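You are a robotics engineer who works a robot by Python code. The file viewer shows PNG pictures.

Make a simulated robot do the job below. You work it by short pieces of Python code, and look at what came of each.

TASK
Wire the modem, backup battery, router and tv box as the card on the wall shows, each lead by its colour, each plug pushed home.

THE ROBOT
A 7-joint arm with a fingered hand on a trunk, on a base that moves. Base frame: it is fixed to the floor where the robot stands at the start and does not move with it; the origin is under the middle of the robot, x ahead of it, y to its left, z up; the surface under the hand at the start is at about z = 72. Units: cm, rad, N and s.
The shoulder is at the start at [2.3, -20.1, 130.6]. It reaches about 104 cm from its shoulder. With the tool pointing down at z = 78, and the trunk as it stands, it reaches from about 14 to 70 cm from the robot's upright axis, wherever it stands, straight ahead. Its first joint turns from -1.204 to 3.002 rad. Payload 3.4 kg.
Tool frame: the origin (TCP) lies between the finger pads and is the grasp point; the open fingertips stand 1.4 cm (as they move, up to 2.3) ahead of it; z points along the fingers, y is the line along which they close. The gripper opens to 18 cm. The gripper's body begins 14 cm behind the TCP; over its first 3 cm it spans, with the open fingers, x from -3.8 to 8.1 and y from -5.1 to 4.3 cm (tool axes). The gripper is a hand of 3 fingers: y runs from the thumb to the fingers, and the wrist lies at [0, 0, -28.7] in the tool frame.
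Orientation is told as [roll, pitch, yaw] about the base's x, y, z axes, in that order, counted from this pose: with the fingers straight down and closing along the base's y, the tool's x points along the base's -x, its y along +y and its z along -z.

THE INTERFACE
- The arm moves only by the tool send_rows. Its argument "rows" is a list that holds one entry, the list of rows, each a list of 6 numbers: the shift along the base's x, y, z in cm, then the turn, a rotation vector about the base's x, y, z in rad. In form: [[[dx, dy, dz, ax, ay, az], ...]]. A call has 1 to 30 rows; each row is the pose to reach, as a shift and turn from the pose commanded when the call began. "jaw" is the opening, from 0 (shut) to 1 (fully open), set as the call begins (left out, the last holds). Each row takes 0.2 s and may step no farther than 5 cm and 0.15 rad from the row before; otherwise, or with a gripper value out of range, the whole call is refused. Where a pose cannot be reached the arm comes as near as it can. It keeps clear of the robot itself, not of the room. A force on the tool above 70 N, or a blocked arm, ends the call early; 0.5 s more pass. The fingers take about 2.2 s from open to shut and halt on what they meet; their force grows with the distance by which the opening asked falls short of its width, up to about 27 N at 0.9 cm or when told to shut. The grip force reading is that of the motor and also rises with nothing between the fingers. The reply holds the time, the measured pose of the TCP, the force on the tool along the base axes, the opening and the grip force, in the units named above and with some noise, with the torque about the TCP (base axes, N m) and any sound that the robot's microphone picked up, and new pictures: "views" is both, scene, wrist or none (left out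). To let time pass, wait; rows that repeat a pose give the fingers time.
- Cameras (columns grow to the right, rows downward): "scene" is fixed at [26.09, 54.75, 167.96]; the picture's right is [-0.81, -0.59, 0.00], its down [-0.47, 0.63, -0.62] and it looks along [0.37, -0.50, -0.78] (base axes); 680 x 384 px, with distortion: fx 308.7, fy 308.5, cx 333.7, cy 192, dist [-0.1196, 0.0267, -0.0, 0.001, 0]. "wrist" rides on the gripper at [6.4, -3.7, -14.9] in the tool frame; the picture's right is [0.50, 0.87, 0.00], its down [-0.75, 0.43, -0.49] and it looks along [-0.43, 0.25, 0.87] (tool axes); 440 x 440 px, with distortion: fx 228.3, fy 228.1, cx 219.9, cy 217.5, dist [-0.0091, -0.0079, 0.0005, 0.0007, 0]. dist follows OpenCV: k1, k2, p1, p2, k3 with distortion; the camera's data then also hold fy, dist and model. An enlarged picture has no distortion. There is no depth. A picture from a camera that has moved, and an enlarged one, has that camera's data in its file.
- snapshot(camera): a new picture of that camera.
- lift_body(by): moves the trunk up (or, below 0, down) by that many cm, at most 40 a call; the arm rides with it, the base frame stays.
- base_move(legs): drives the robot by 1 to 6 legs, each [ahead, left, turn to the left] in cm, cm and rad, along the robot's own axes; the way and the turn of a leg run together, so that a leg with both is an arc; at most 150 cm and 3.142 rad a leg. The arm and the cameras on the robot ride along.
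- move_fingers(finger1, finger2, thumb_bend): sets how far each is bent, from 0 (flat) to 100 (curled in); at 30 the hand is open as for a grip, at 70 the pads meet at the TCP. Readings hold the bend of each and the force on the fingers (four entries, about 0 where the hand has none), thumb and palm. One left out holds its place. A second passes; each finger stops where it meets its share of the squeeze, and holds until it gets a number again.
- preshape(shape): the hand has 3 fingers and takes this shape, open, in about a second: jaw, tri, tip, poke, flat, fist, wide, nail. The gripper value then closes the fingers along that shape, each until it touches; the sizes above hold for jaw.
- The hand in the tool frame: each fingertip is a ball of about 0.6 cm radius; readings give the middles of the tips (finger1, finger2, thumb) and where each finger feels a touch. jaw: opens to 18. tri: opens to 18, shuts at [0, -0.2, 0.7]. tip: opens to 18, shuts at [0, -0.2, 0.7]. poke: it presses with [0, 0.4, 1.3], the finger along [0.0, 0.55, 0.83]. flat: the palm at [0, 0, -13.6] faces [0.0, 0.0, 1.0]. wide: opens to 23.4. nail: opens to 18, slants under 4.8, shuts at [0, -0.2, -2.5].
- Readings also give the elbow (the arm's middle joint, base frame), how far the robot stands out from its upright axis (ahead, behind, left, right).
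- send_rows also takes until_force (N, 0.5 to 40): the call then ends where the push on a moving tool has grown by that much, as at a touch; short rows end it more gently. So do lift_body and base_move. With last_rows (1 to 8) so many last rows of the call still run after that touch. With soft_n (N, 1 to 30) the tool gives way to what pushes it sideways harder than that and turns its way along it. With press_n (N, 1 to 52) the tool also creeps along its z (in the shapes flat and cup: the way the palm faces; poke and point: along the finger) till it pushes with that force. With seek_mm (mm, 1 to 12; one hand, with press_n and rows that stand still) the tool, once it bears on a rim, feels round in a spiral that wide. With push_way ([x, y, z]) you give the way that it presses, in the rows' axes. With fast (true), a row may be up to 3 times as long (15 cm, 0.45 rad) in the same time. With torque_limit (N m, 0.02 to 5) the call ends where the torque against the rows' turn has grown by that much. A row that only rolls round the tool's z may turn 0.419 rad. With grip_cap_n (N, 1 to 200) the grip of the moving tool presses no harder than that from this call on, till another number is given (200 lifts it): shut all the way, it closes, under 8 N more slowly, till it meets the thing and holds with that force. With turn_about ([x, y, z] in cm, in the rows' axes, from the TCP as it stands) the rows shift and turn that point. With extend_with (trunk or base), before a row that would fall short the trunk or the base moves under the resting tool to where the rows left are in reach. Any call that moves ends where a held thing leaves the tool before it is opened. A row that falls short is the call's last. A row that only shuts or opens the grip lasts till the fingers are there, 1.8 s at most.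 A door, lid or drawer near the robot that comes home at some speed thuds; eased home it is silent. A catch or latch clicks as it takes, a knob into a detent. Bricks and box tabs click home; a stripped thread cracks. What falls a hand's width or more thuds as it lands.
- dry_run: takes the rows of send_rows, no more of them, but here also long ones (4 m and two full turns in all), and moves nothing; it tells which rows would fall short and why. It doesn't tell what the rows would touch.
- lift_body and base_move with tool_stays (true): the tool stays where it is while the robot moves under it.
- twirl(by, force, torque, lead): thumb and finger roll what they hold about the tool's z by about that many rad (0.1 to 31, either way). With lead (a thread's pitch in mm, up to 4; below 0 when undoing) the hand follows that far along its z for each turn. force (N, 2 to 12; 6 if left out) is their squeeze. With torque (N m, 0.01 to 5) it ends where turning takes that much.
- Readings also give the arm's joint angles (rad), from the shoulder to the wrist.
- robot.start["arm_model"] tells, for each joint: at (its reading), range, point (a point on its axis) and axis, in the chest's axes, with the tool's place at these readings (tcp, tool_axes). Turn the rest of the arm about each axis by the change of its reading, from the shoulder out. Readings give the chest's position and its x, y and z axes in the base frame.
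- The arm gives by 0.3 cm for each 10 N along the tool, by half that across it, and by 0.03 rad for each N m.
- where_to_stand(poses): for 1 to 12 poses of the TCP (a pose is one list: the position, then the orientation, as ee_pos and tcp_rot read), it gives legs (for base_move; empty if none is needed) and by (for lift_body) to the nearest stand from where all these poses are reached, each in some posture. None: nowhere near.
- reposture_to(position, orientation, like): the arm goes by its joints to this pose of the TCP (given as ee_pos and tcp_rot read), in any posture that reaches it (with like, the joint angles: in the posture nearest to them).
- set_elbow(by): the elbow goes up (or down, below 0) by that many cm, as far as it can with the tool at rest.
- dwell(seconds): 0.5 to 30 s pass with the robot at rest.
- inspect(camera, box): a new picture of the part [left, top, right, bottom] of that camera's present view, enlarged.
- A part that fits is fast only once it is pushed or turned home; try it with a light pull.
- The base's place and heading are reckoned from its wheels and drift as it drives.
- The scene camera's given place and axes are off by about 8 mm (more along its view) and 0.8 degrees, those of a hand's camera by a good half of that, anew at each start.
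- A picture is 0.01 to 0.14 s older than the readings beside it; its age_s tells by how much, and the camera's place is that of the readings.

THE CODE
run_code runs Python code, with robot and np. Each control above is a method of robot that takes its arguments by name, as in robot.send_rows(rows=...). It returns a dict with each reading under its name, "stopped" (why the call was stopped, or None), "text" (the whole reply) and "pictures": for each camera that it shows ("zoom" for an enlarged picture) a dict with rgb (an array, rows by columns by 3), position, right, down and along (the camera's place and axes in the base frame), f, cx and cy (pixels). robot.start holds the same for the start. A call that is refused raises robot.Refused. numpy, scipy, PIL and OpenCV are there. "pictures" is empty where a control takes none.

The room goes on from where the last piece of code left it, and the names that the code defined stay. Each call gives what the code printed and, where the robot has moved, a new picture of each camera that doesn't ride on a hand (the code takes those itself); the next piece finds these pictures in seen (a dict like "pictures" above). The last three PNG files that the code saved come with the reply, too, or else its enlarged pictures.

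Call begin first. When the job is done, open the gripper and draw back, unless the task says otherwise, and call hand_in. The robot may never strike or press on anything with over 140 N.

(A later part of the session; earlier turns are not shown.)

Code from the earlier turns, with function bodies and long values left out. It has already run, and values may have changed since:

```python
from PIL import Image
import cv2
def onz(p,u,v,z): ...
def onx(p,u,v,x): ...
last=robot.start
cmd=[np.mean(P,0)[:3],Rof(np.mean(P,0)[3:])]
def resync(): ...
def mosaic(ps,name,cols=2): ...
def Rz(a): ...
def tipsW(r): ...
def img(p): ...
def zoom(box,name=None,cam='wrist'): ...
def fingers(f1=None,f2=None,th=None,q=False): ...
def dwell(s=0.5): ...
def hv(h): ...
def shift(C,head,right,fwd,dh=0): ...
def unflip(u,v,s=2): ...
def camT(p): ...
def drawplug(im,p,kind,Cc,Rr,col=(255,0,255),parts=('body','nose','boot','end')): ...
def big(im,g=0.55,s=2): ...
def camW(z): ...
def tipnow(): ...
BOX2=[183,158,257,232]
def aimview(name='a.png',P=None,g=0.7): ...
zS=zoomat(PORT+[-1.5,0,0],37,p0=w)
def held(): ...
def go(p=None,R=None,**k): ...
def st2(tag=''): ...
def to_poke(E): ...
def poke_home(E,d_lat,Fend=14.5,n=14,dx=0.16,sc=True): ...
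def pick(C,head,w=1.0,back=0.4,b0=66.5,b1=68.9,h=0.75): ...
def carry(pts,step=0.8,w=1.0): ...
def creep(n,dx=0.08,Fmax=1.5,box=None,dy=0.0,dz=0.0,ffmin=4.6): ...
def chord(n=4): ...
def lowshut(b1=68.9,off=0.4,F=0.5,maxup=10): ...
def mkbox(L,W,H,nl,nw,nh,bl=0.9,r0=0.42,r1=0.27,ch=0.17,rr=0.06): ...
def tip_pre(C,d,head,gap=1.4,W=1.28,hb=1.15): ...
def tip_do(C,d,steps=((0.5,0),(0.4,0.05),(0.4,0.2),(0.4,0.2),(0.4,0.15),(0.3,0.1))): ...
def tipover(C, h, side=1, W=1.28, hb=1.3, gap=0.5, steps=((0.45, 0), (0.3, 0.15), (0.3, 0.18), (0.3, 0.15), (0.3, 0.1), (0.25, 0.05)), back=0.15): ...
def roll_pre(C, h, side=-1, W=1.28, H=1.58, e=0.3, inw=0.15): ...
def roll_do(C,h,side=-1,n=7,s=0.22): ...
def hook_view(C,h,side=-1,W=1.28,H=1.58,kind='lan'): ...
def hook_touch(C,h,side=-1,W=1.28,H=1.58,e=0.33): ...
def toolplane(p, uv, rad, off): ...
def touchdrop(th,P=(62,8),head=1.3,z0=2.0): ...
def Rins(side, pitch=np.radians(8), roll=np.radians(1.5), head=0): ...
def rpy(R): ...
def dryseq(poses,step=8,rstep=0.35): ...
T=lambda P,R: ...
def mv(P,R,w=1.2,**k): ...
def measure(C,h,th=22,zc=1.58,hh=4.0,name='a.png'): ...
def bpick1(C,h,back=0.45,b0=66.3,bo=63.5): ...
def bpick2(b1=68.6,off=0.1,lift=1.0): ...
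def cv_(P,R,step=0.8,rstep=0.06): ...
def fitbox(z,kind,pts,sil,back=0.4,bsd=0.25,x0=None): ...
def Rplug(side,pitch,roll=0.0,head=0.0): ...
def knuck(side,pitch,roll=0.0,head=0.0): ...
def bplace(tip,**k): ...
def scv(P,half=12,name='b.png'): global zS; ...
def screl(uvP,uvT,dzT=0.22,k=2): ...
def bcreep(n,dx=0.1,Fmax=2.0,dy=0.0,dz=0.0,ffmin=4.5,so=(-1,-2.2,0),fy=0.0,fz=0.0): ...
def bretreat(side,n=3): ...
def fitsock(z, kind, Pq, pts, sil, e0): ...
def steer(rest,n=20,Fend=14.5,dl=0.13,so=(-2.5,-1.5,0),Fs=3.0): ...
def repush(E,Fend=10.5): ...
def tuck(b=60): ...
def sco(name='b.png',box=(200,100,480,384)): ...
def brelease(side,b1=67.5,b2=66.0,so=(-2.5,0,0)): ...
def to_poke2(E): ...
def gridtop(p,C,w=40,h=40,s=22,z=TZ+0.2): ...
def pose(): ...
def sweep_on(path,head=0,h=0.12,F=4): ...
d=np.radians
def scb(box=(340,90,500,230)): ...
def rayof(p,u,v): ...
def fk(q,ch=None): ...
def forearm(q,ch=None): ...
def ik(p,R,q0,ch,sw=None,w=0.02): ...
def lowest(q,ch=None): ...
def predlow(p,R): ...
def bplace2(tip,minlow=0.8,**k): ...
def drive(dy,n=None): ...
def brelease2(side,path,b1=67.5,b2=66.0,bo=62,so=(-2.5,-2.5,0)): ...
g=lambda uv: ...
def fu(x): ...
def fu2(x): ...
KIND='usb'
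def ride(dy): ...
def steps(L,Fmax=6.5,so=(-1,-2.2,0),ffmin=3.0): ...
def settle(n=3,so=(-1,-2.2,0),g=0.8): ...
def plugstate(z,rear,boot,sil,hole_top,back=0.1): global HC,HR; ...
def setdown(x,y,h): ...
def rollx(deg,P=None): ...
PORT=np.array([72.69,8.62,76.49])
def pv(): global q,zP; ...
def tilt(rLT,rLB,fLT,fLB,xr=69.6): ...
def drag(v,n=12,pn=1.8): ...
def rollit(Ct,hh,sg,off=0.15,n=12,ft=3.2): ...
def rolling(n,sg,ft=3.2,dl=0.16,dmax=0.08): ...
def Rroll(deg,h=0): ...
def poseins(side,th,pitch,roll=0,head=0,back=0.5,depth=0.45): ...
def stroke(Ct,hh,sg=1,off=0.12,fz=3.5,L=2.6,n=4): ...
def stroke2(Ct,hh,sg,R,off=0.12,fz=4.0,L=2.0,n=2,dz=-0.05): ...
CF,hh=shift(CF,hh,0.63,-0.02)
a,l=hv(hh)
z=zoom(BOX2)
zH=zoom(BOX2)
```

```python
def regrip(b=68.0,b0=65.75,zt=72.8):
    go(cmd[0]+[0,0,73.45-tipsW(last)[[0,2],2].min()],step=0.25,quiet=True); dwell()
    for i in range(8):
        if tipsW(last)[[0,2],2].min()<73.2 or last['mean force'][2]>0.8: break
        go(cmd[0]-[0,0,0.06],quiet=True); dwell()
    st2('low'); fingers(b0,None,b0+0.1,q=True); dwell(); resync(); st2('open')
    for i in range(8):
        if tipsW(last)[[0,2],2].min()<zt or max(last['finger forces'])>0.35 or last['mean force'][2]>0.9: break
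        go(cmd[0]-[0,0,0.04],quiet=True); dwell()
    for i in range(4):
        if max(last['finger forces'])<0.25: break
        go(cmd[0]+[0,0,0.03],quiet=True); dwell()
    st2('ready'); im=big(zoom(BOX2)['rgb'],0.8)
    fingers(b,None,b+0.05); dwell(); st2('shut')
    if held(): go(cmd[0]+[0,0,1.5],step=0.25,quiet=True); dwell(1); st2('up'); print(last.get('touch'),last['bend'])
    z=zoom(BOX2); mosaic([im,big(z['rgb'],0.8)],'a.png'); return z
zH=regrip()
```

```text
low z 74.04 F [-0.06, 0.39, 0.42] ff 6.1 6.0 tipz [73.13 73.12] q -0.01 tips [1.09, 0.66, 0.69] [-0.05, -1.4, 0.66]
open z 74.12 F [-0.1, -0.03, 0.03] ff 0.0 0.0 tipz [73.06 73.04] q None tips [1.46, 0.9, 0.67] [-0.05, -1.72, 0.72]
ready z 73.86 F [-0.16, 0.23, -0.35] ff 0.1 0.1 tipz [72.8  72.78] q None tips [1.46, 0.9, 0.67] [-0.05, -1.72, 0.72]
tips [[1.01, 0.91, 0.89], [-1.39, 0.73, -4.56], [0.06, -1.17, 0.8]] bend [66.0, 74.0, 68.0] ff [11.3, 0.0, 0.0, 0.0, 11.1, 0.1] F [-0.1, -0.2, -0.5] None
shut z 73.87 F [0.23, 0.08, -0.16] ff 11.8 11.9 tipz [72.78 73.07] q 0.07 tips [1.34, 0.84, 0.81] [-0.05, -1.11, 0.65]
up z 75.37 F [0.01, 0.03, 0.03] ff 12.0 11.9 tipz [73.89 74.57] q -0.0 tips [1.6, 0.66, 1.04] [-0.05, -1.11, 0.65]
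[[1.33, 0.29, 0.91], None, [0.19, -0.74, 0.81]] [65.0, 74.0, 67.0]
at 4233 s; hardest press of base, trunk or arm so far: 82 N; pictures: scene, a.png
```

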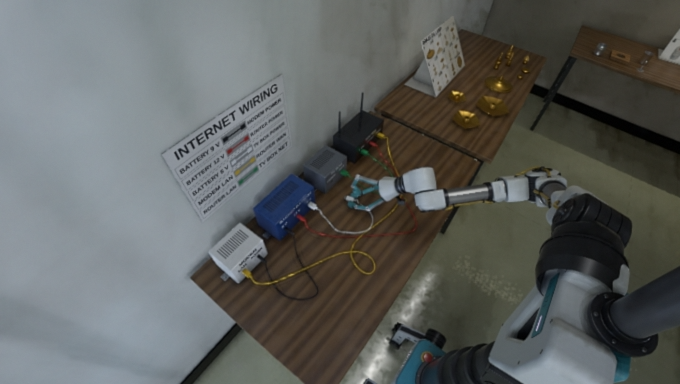

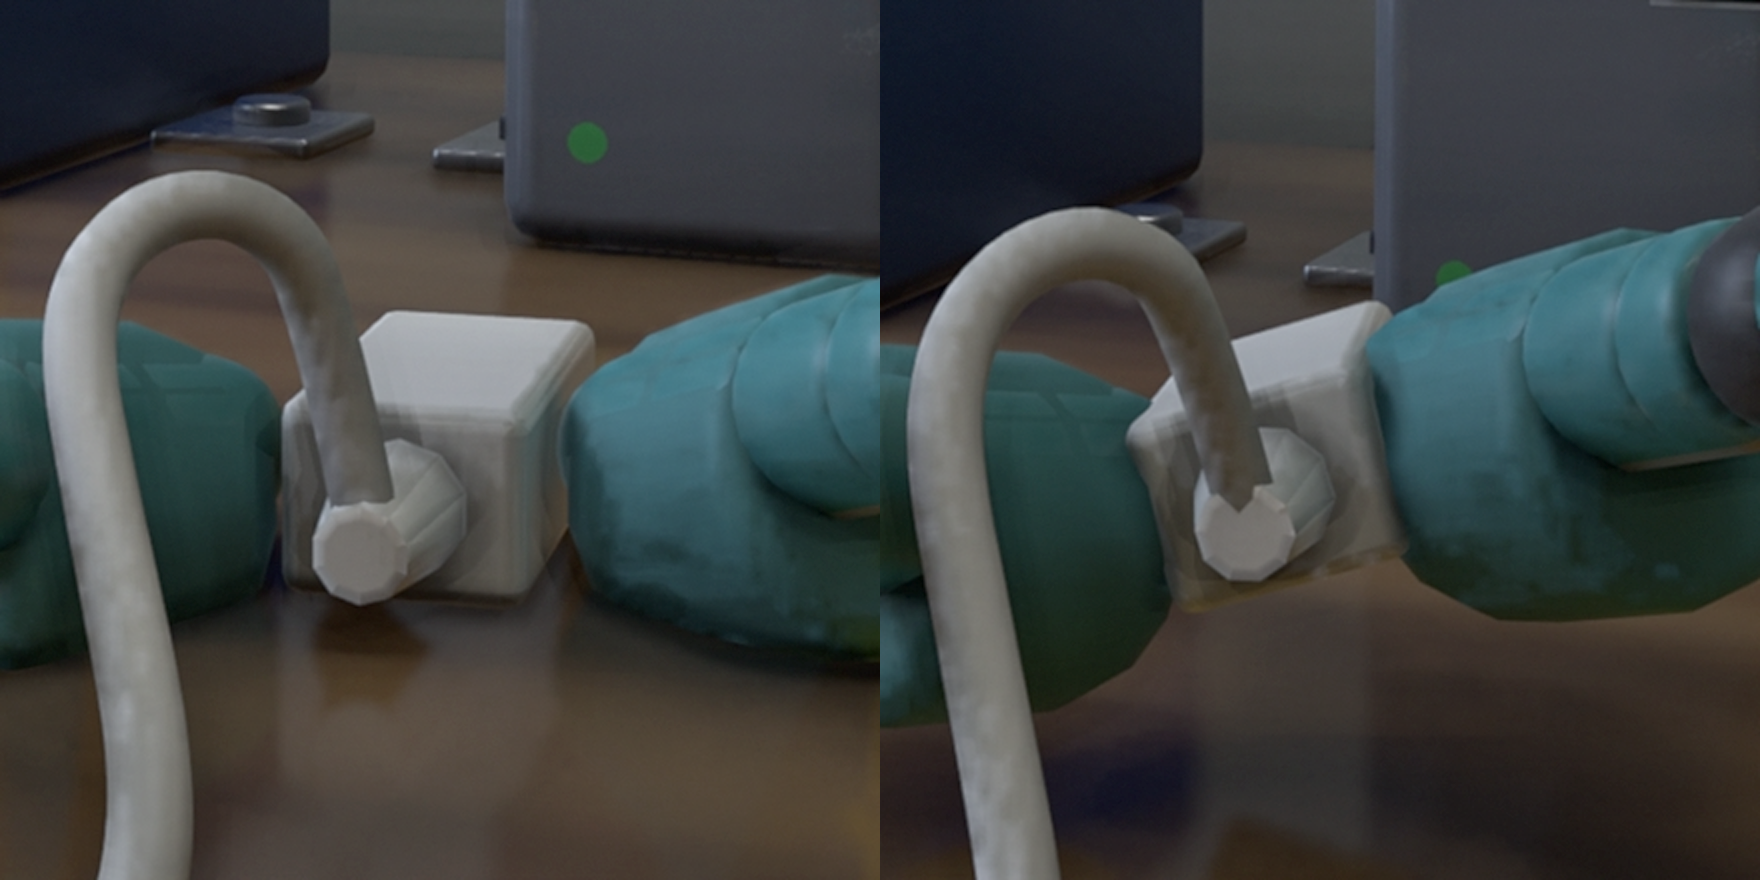

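```python
zH=regrip(b=67.8,b0=65.8)
```

```text
low z 74.64 F [0.0, 0.2, 0.25] ff 12.0 11.9 tipz [73.16 73.84] q -0.02 tips [1.6, 0.66, 1.04] [-0.05, -1.11, 0.65]
open z 74.64 F [-0.16, -0.01, -0.24] ff 0.1 0.0 tipz [73.64 73.39] q None tips [1.41, 0.94, 0.66] [0.03, -1.84, 0.83]
ready z 74.37 F [0.16, -0.14, 0.0] ff 0.0 0.1 tipz [73.37 73.12] q None tips [1.41, 0.94, 0.66] [0.03, -1.84, 0.83]
tips [[1.17, 0.82, 0.87], [-1.39, 0.73, -4.56], [0.03, -1.45, 0.75]] bend [67.0, 74.0, 66.0] ff [6.3, 0.0, 0.0, 0.1, 6.2, 0.0] F [0.3, -0.3, -0.6] None
shut z 74.37 F [0.13, 0.15, -0.29] ff 6.6 6.5 tipz [73.26 73.32] q -0.09 tips [1.25, 0.72, 0.87] [0.03, -1.45, 0.75]
up z 75.74 F [-0.05, 0.15, -0.29] ff 6.7 6.7 tipz [74.63 74.69] q -0.04 tips [1.25, 0.72, 0.87] [0.03, -1.45, 0.75]
[[1.04, 0.35, 0.71], None, [0.18, -1.04, 0.88]] [67.0, 74.0, 66.0]
at 4252 s; hardest press of base, trunk or arm so far: 82 N; pictures: scene, a.png
```

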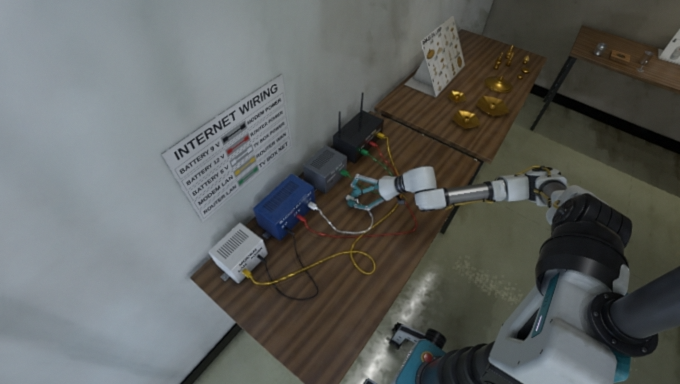

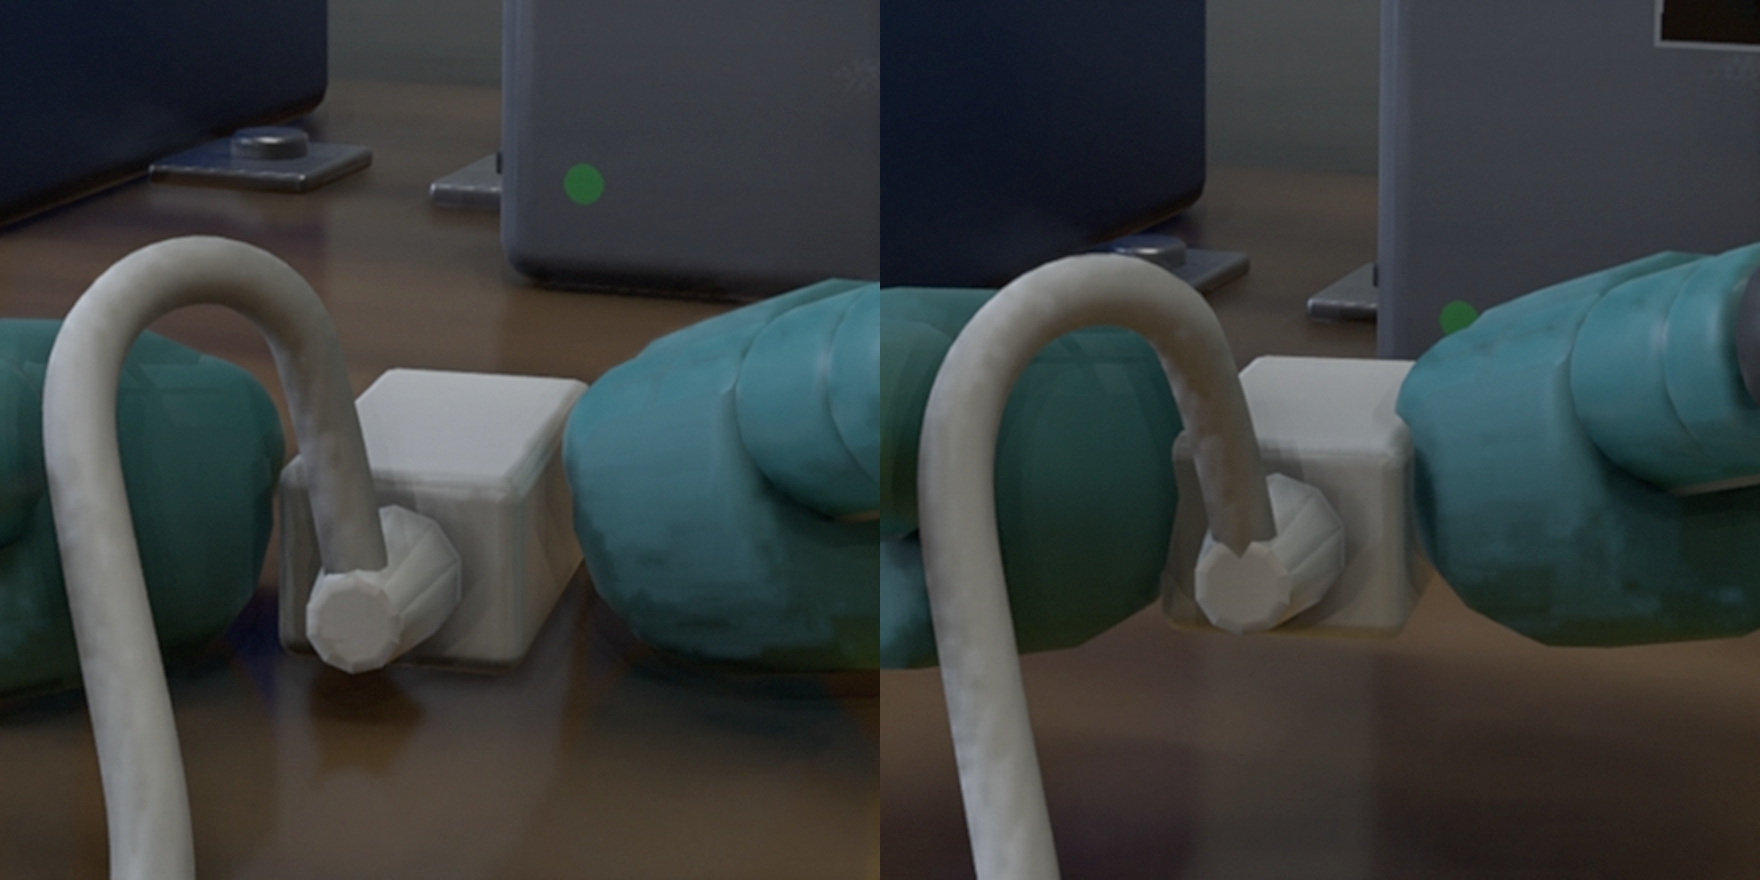

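```python
def regrip2(b1=68,b2=67,dh=0,zt=72.8,fw=0.0):
    global hh
    go(cmd[0]+[0,0,73.55-tipsW(last)[[0,2],2].min()],step=0.25,quiet=True); dwell()
    if dh:
        P=tipsW(last)[[0,2]].mean(0); Q=Rz(dh); hh=hh+dh
    for i in range(8):
        if tipsW(last)[[0,2],2].min()<73.25 or last['mean force'][2]>0.8: break
        go(cmd[0]-[0,0,0.06],quiet=True); dwell()
    st2('low'); fingers(65.75,None,65.85,q=True); dwell(); resync(); st2('open')
    if dh:
        P=tipsW(last)[[0,2]].mean(0); go(P+Q@(cmd[0]-P)+fw*hv(hh)[0],Q@cmd[1],rstep=0.04,quiet=True,until_force=4); dwell(); resync()
    for i in range(16):
        if tipsW(last)[[0,2],2].min()<zt or max(last['finger forces'])>0.35 or last['mean force'][2]>0.9: break
        go(cmd[0]-[0,0,0.045],quiet=True); dwell()
    for i in range(4):
        if max(last['finger forces'])<0.25: break
        go(cmd[0]+[0,0,0.03],quiet=True); dwell()
    st2('ready'); z=zoom(BOX2); mosaic([big(z['rgb'],0.8),cv2.resize(scv(cmd[0]+[0,-2.2,-1],8,None),(880,880))],'a.png')
regrip2(dh=d(-15))
```

```text
low z 74.33 F [-0.15, 0.41, 0.33] ff 6.7 6.7 tipz [73.22 73.28] q -0.08 tips [1.25, 0.72, 0.87] [0.03, -1.45, 0.75]
open z 74.33 F [-0.06, 0.24, -0.37] ff 0.1 0.0 tipz [73.26 73.16] q None tips [1.48, 0.93, 0.69] [0.06, -1.81, 0.69]
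ready z 73.97 F [0.18, 0.02, -0.24] ff 0.1 0.1 tipz [72.9 72.9] q None tips [1.48, 0.93, 0.69] [-0.03, -1.75, 0.66]
at 4274 s; hardest press of base, trunk or arm so far: 82 N; pictures: scene, a.png
```

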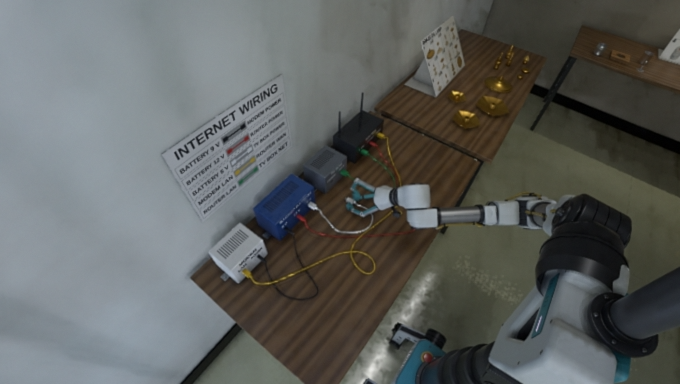

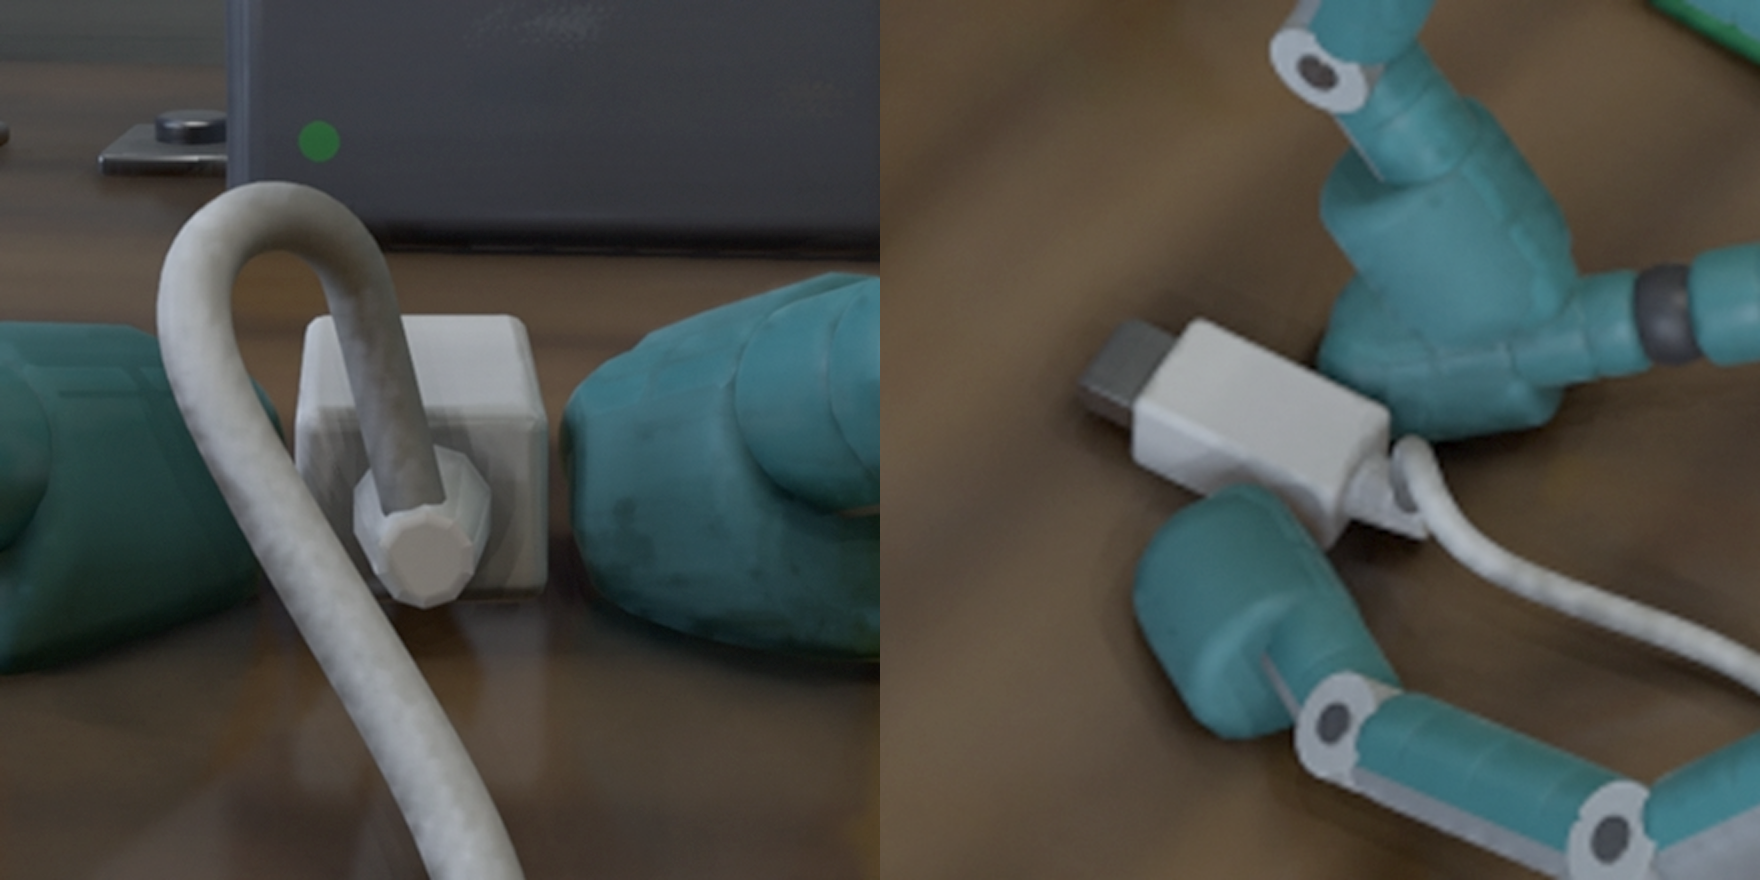

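```python
go(cmd[0]+0.25*hv(hh)[0],step=0.1,quiet=True); dwell(); st2('ready')
fingers(68,None,67.5); dwell(); st2('shut')
if held(): go(cmd[0]+[0,0,1.5],step=0.25,quiet=True); dwell(1); st2('up'); dwell(1); st2('up'); print(last.get('touch'),last['bend'])
zH=zoom(BOX2); mosaic([big(zH['rgb'],0.8),cv2.resize(scv(cmd[0]+[0,-2.2,-1],8,None),(880,880))],'a.png')
```

```text
ready z 74.01 F [-0.17, -0.35, 0.06] ff 0.0 0.0 tipz [72.94 72.94] q None tips [1.48, 0.93, 0.69] [-0.03, -1.75, 0.66]
tips [[0.84, 0.8, 0.74], [-1.39, 0.73, -4.56], [0.02, -1.41, 0.91]] bend [68.0, 74.0, 68.0] ff [8.6, 0.0, 0.1, 0.0, 8.5, 0.0] F [0.3, 0.5, -0.3] None
shut z 74.01 F [0.05, -0.25, -0.04] ff 8.7 8.8 tipz [73.18 72.96] q 0.01 tips [1.04, 0.86, 0.73] [-0.01, -1.44, 0.79]
up z 75.5 F [0.15, -0.21, 0.01] ff 8.7 8.8 tipz [74.68 74.45] q -0.04 tips [1.04, 0.86, 0.73] [-0.01, -1.44, 0.79]
up z 75.49 F [0.02, -0.2, -0.08] ff 8.8 8.9 tipz [74.67 74.44] q -0.02 tips [1.04, 0.86, 0.73] [-0.01, -1.44, 0.79]
[[0.84, 0.39, 0.79], None, [0.08, -0.92, 0.83]] [67.0, 74.0, 67.0]
at 4281 s; hardest press of base, trunk or arm so far: 82 N; pictures: scene, a.png
```

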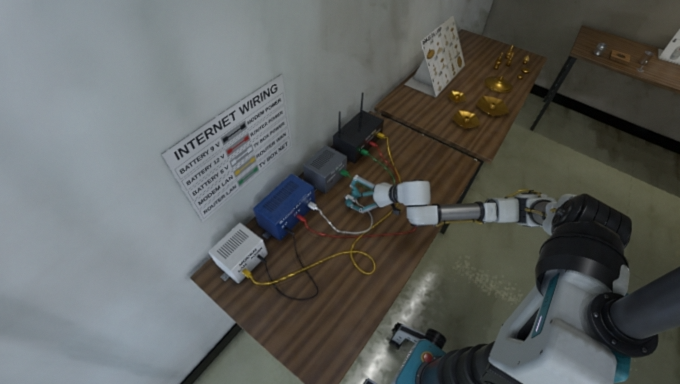

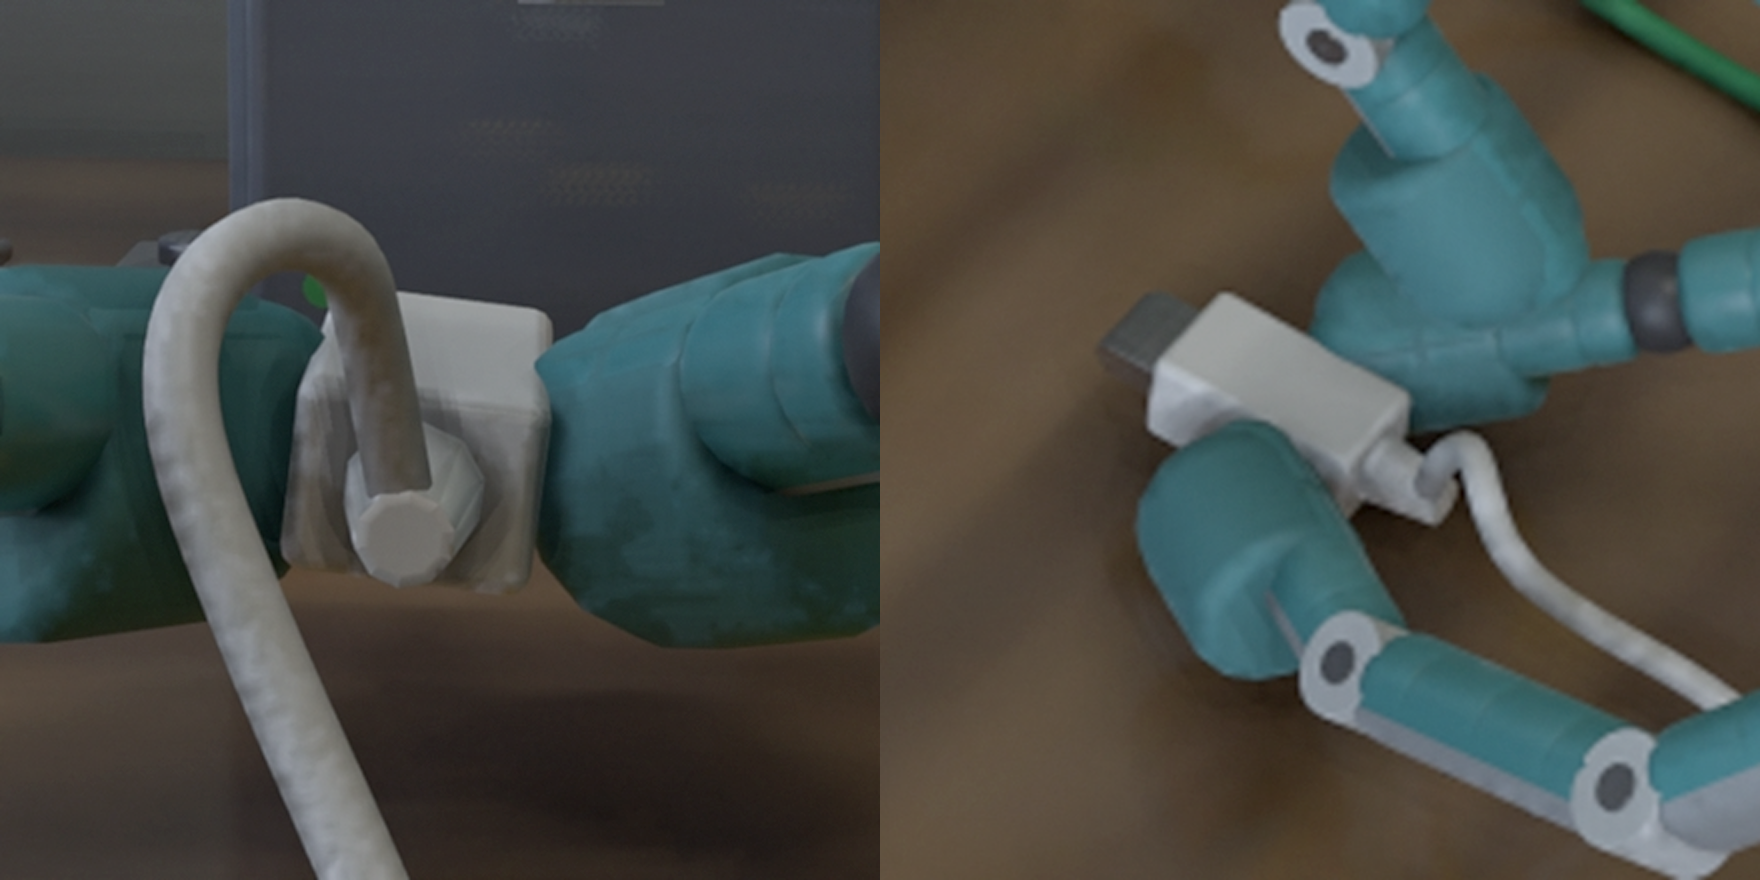

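```python
sil=[(410,292),(480,301),(536,308),(552,330),(547,440),(533,570),(500,592),(320,570),(283,540),(296,410),(306,371)]
HC,HR=fitbox(zH,KIND,[((-1.38,0,0),(414,488)),((-2.36,0,0),(404,540))],[('body',p) for p in sil],back=0.45,bsd=0.2,x0=np.array([0.4,0,0,-np.pi/2,0,0]))
Image.fromarray(big(drawplug(img(zH),camT(zH),KIND,HC,HR),0.8)).save('c.png')
SIDE=1; PITCH=PROLL=HEAD=0.0; P5V=PORT.copy(); PORT=np.array([72.5,-4.8,76.5])
ok=bplace2(PORT+[-5,0.4,-1.0],step=0.5); st2()
if ok and held(): bplace2(PORT+[-1.6,0,-1.0],step=0.4); st2()
zA=aimview(); scv(PORT+[-1.5,-2.2,0],6);
```

```text
in hand: offset [ 0.67 -0.08 -0.16] roll,pitch,yaw [-1.461, -0.0, -0.054] res [-0.2, -0.1, -0.5, 1.4, 0.0, -0.3, -0.4, -0.3, -0.2, 0.5, -0.9, -1.0, 0.1, 0.3, -0.8, -1.1, 0.1, 1.0] sd [0.102, 0.011, 0.028, 0.012, 0.006, 0.008]
pred (np.float64(13.7), np.float64(1.97), np.float64(0.0)) now 13.8 [0.215, 0.754, -0.62, 1.969, 0.012, -0.99, -0.244] tip-port [-5.   0.4 -1. ] [-0.29, 0.13, -0.29] [1.57, 23.67, 120.89]
 z 76.55 F [-0.29, 0.13, -0.29] ff 8.9 8.8 tipz [75.59 75.64] q -0.03 tips [1.04, 0.86, 0.73] [-0.01, -1.44, 0.79]
pred (np.float64(14.0), np.float64(1.87), np.float64(0.0)) now 13.9 [0.3, 0.723, -0.639, 1.874, 0.061, -0.967, -0.284] tip-port [-1.6 -0.  -1. ] [0.05, -0.21, 0.15] [1.6, 23.67, 120.89]
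 z 76.46 F [0.05, -0.21, 0.15] ff 8.7 8.8 tipz [75.5  75.55] q -0.05 tips [1.04, 0.86, 0.73] [-0.01, -1.44, 0.79]
at 4286 s; hardest press of base, trunk or arm so far: 82 N; pictures: scene, c.png, a.png, b.png
```

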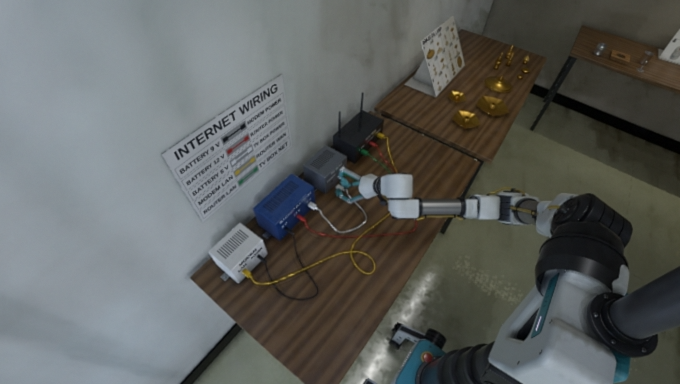

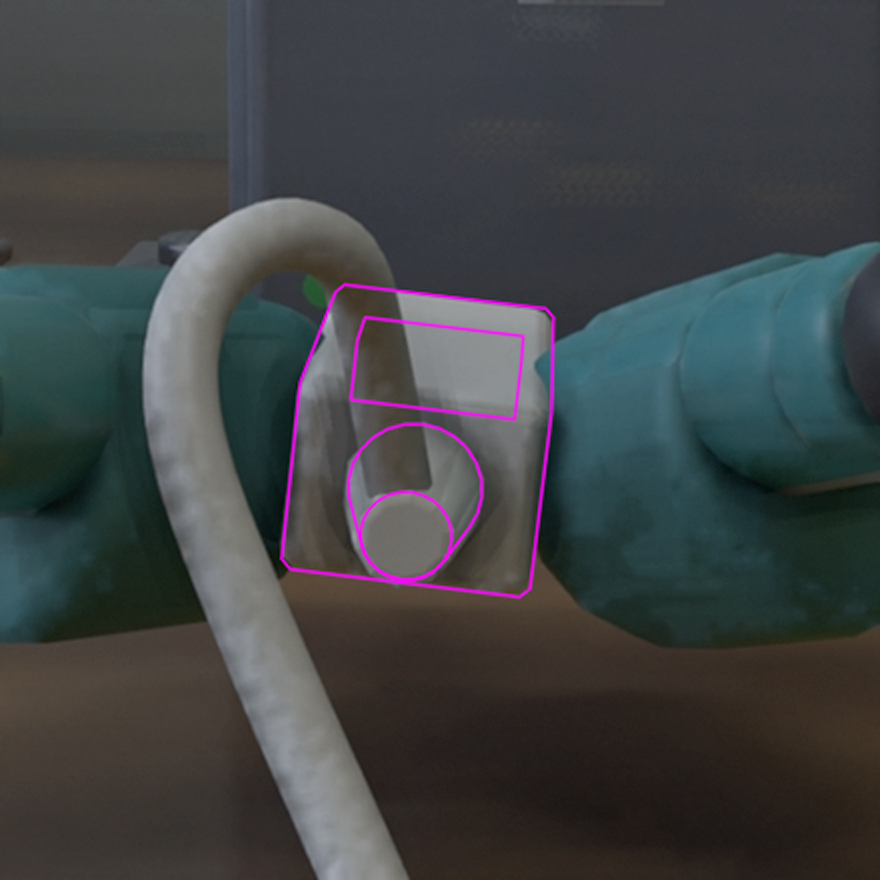

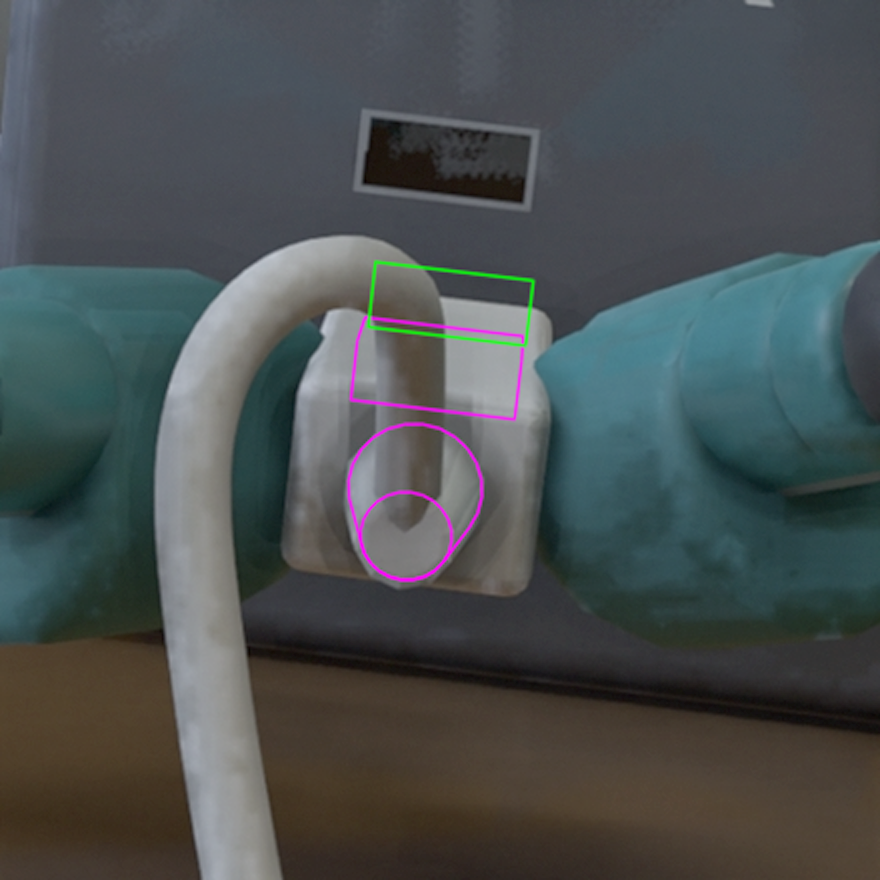

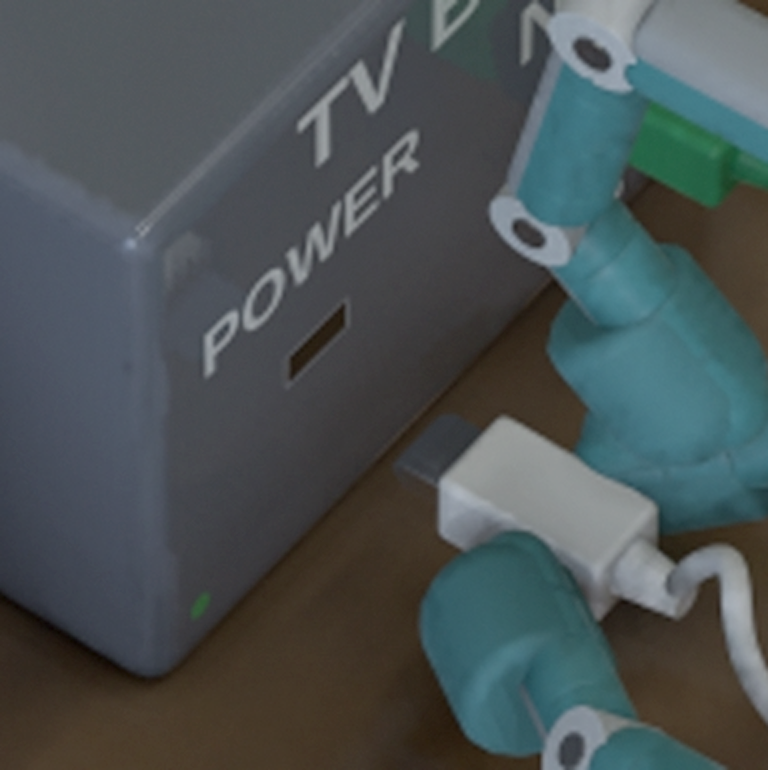

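```python
def joint_aim(zA,uvw,uvP,uvT):
    q=camW(zA); t=tipnow(); x=PORT[0]
    for i in range(6):
        P=onx(q,*unflip(*uvw),x); dz=P[2]-t[2]
        f=lambda uv:(148+(uv[0]+0.5)/2-0.5,(uv[1]+0.5)/2-0.5)
        A=onz(zS,*f(uvP),76.68); B=onz(zS,*f(uvT),76.68-dz+0.22); x=t[0]+(A-B)[0]
    print('wrist',P,'minus tip',P-t,'scene',A-B); return P
PORT=joint_aim(zA,(447,160),(318,342),(424,438))
bplace2(PORT+[-0.5,0,0],step=0.25); st2()
zA=aimview('c.png'); s=scv(PORT+[-1.5,-2.2,0],5,None)
mosaic([np.array(Image.open('c.png')),cv2.resize(s,(880,880))],'a.png')
```

```text
wrist [72.71 -4.64 76.64] minus tip [1.81 0.16 1.14] scene [1.81 0.08 0.92]
pred (np.float64(15.1), np.float64(1.86), np.float64(0.0)) now 14.9 [0.347, 0.712, -0.648, 1.861, 0.089, -0.988, -0.304] tip-port [-0.5 -0.   0. ] [-0.16, 0.16, 0.28] [1.68, 23.65, 120.69]
 z 77.58 F [-0.16, 0.16, 0.28] ff 8.8 8.9 tipz [76.62 76.67] q 0.02 tips [1.04, 0.86, 0.73] [-0.01, -1.44, 0.79]
at 4288 s; hardest press of base, trunk or arm so far: 82 N; pictures: scene, c.png, a.png
```

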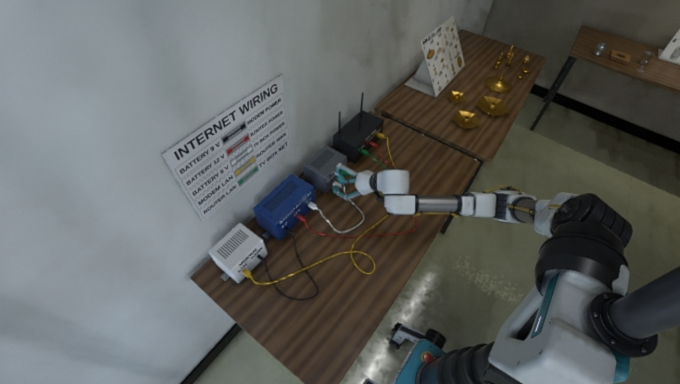

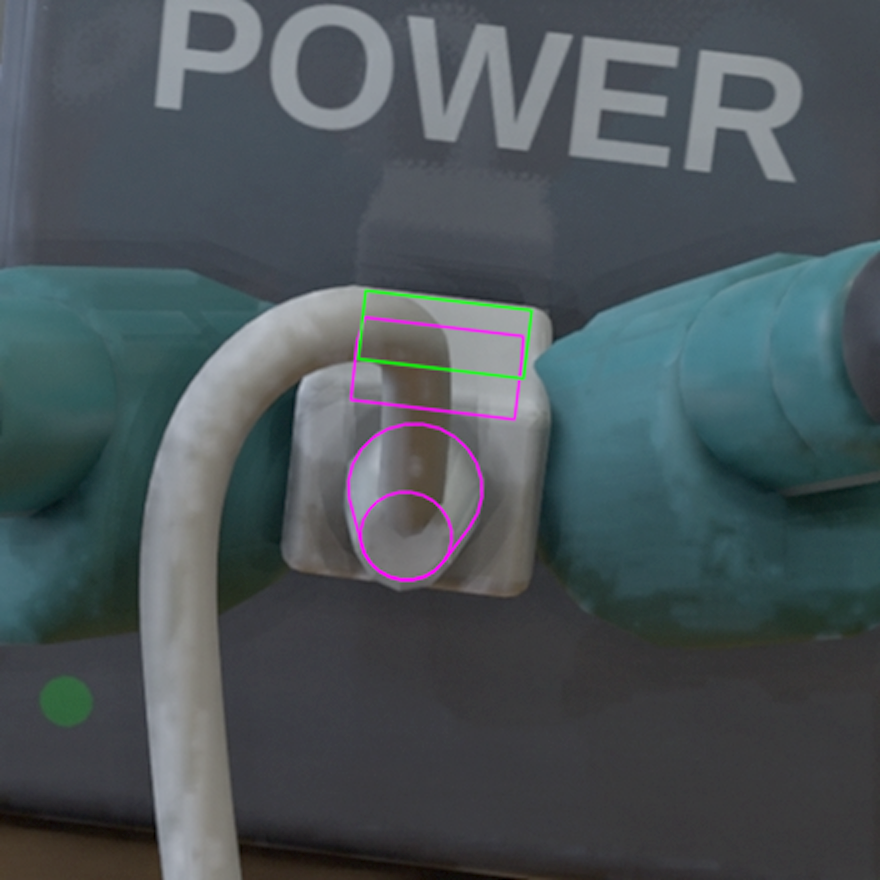

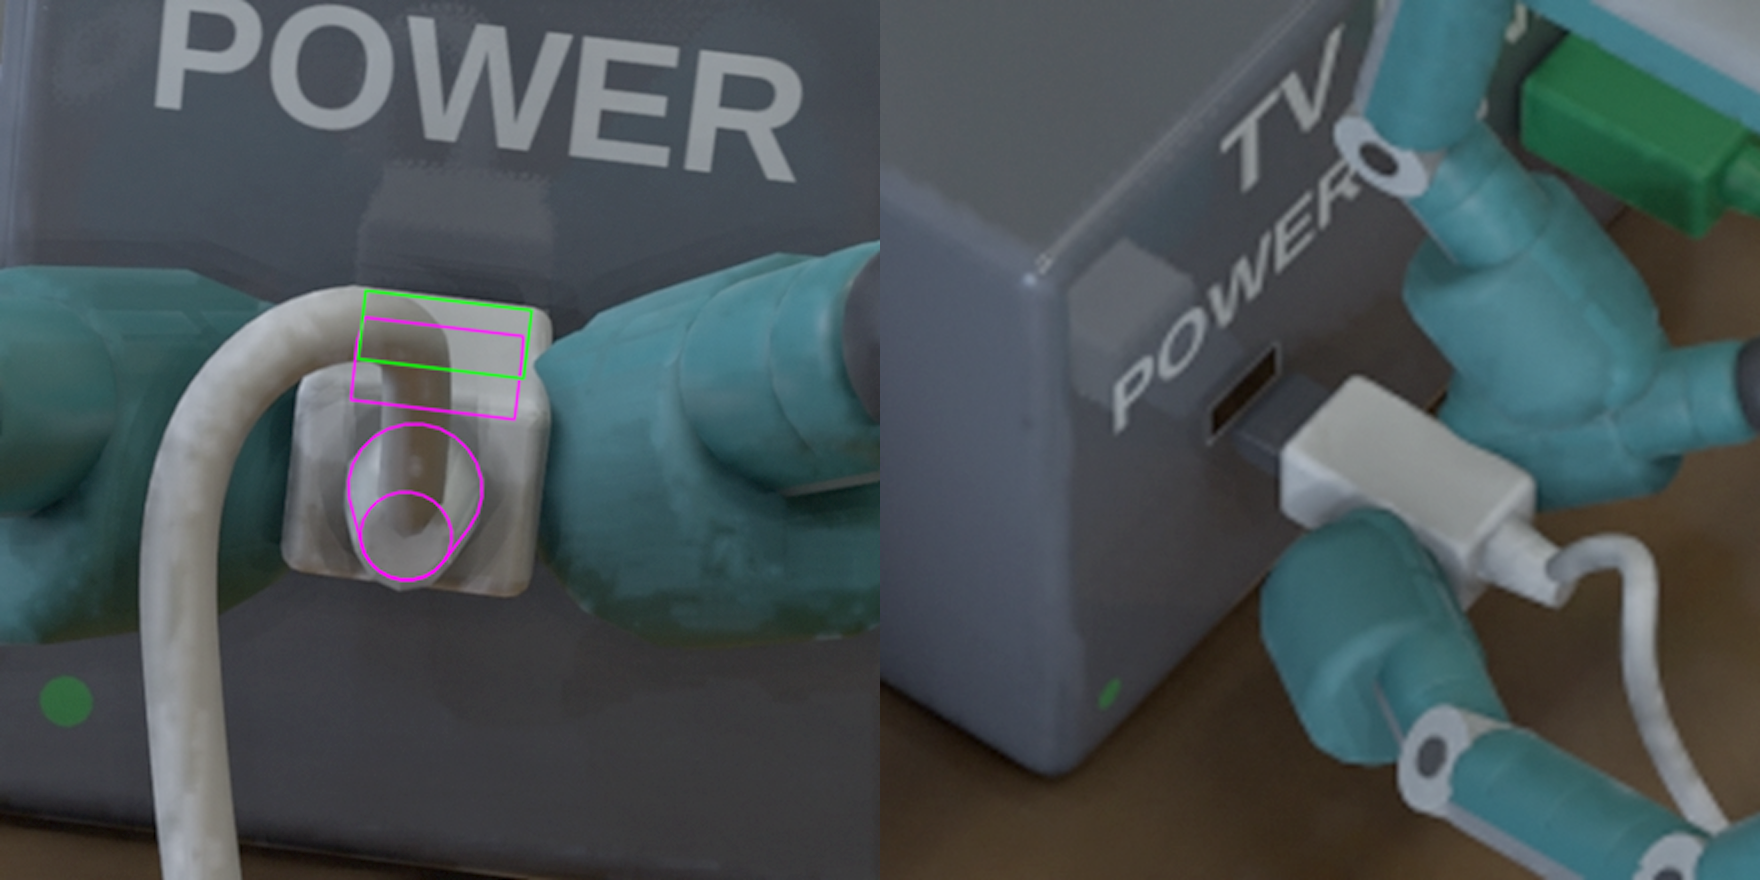

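```python
PORT=PORT+[0,-0.03,-0.07]
bplace2(PORT+[-0.25,0,0],step=0.15)
bcreep(8,dx=0.1,Fmax=2.5,ffmin=7,so=(-1.5,-2.2,0))
```

```text
pred (np.float64(14.9), np.float64(1.85), np.float64(0.0)) now 14.9 [0.353, 0.71, -0.649, 1.852, 0.093, -0.983, -0.305] tip-port [-0.25 -0.    0.  ] [-0.33, -0.11, -0.21] [1.68, 23.65, 120.69]
cmd [69.26 -4.52 77.64] ee [69.24, -4.54, 77.61] F [-0.22, 0.0, -0.19] ff 8.8 8.9 heard None touch [[0.82, 0.39, 0.81], [0.07, -0.99, 0.83]]
   depth -0.15
cmd [69.36 -4.52 77.64] ee [69.24, -4.54, 77.61] F [-0.54, -0.41, -0.12] ff 8.7 8.8 heard None touch [[0.76, 0.39, 0.79], [0.15, -0.95, 0.81]]
   depth -0.05
cmd [69.46 -4.52 77.64] ee [69.43, -4.53, 77.71] F [-2.4, -0.37, 0.1] ff 8.6 9.1 heard None touch [[0.89, 0.32, 0.76], [0.19, -1.02, 0.82]]
   depth 0.05
cmd [69.56 -4.52 77.64] ee [69.58, -4.65, 77.58] F [-3.12, -0.22, 0.42] ff 8.9 9.2 heard None touch [[0.95, 0.46, 0.78], [0.23, -1.11, 0.84]]
   depth 0.15
at 4295 s; hardest press of base, trunk or arm so far: 82 N; pictures: scene, a.png
```

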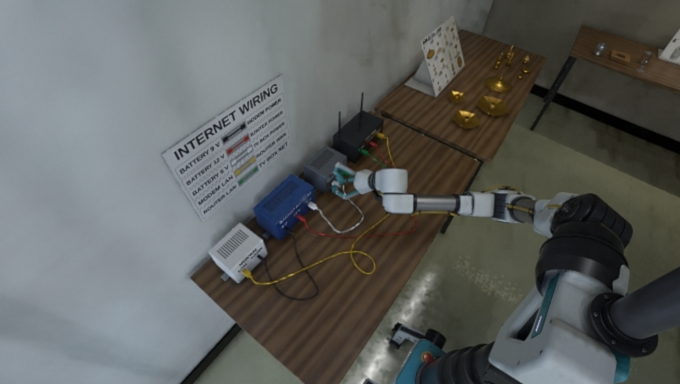

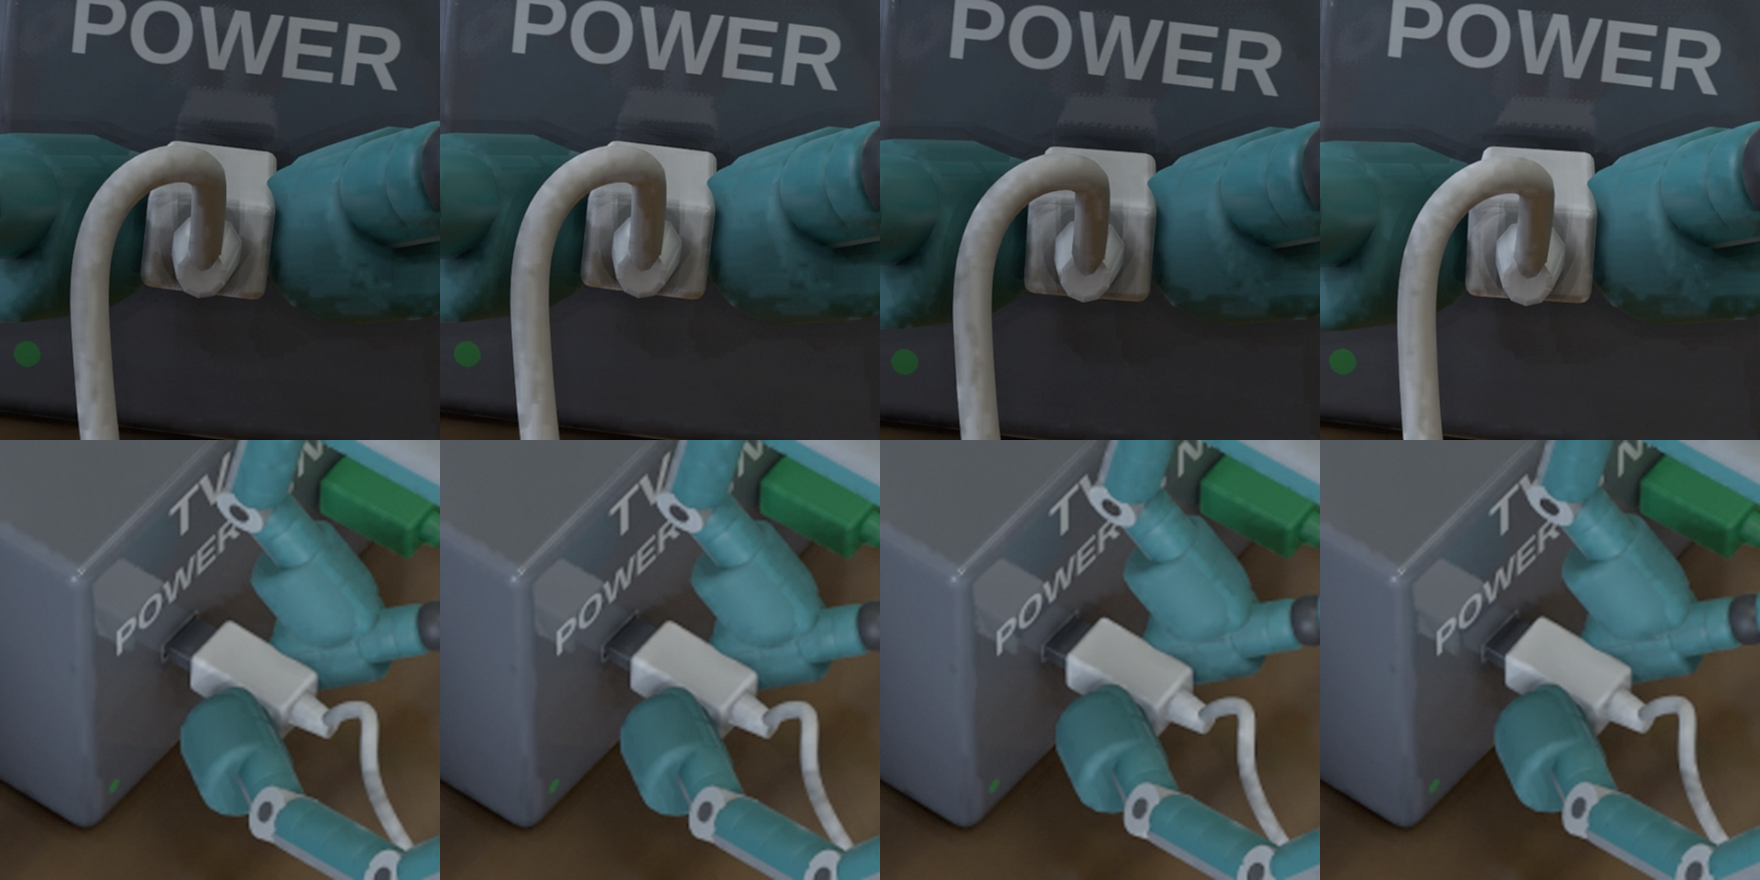

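```python
bcreep(6,dx=0.1,Fmax=6.5,ffmin=7,so=(-1.5,-2.2,0))
z=zoom(BOX2); mosaic([big(z['rgb'],0.8),cv2.resize(scv(PORT+[-1.5,-2.2,0],5,None),(880,880))],'c.png')
```

```text
cmd [69.66 -4.52 77.64] ee [69.62, -4.68, 77.54] F [-3.37, -0.35, 0.12] ff 9.0 9.3 heard None touch [[0.95, 0.42, 0.82], [0.14, -1.15, 0.88]]
   depth 0.25
cmd [69.76 -4.52 77.64] ee [69.67, -4.74, 77.72] F [-5.27, -0.88, 0.47] ff 9.0 9.3 heard None touch [[0.99, 0.37, 0.83], [0.2, -1.17, 0.85]]
   depth 0.35
cmd [69.86 -4.52 77.64] ee [69.71, -4.74, 77.67] F [-6.34, -0.66, 0.51] ff 8.9 9.4 heard None touch [[0.97, 0.31, 0.8], [0.3, -1.12, 0.74]]
   depth 0.45
cmd [69.96 -4.52 77.64] ee [69.76, -4.68, 77.63] F [-8.41, -0.38, 0.14] ff 9.2 9.2 heard None touch [[0.95, 0.2, 0.77], [0.18, -1.18, 0.81]]
   depth 0.55
at 4301 s; hardest press of base, trunk or arm so far: 82 N; pictures: scene, a.png, c.png
```

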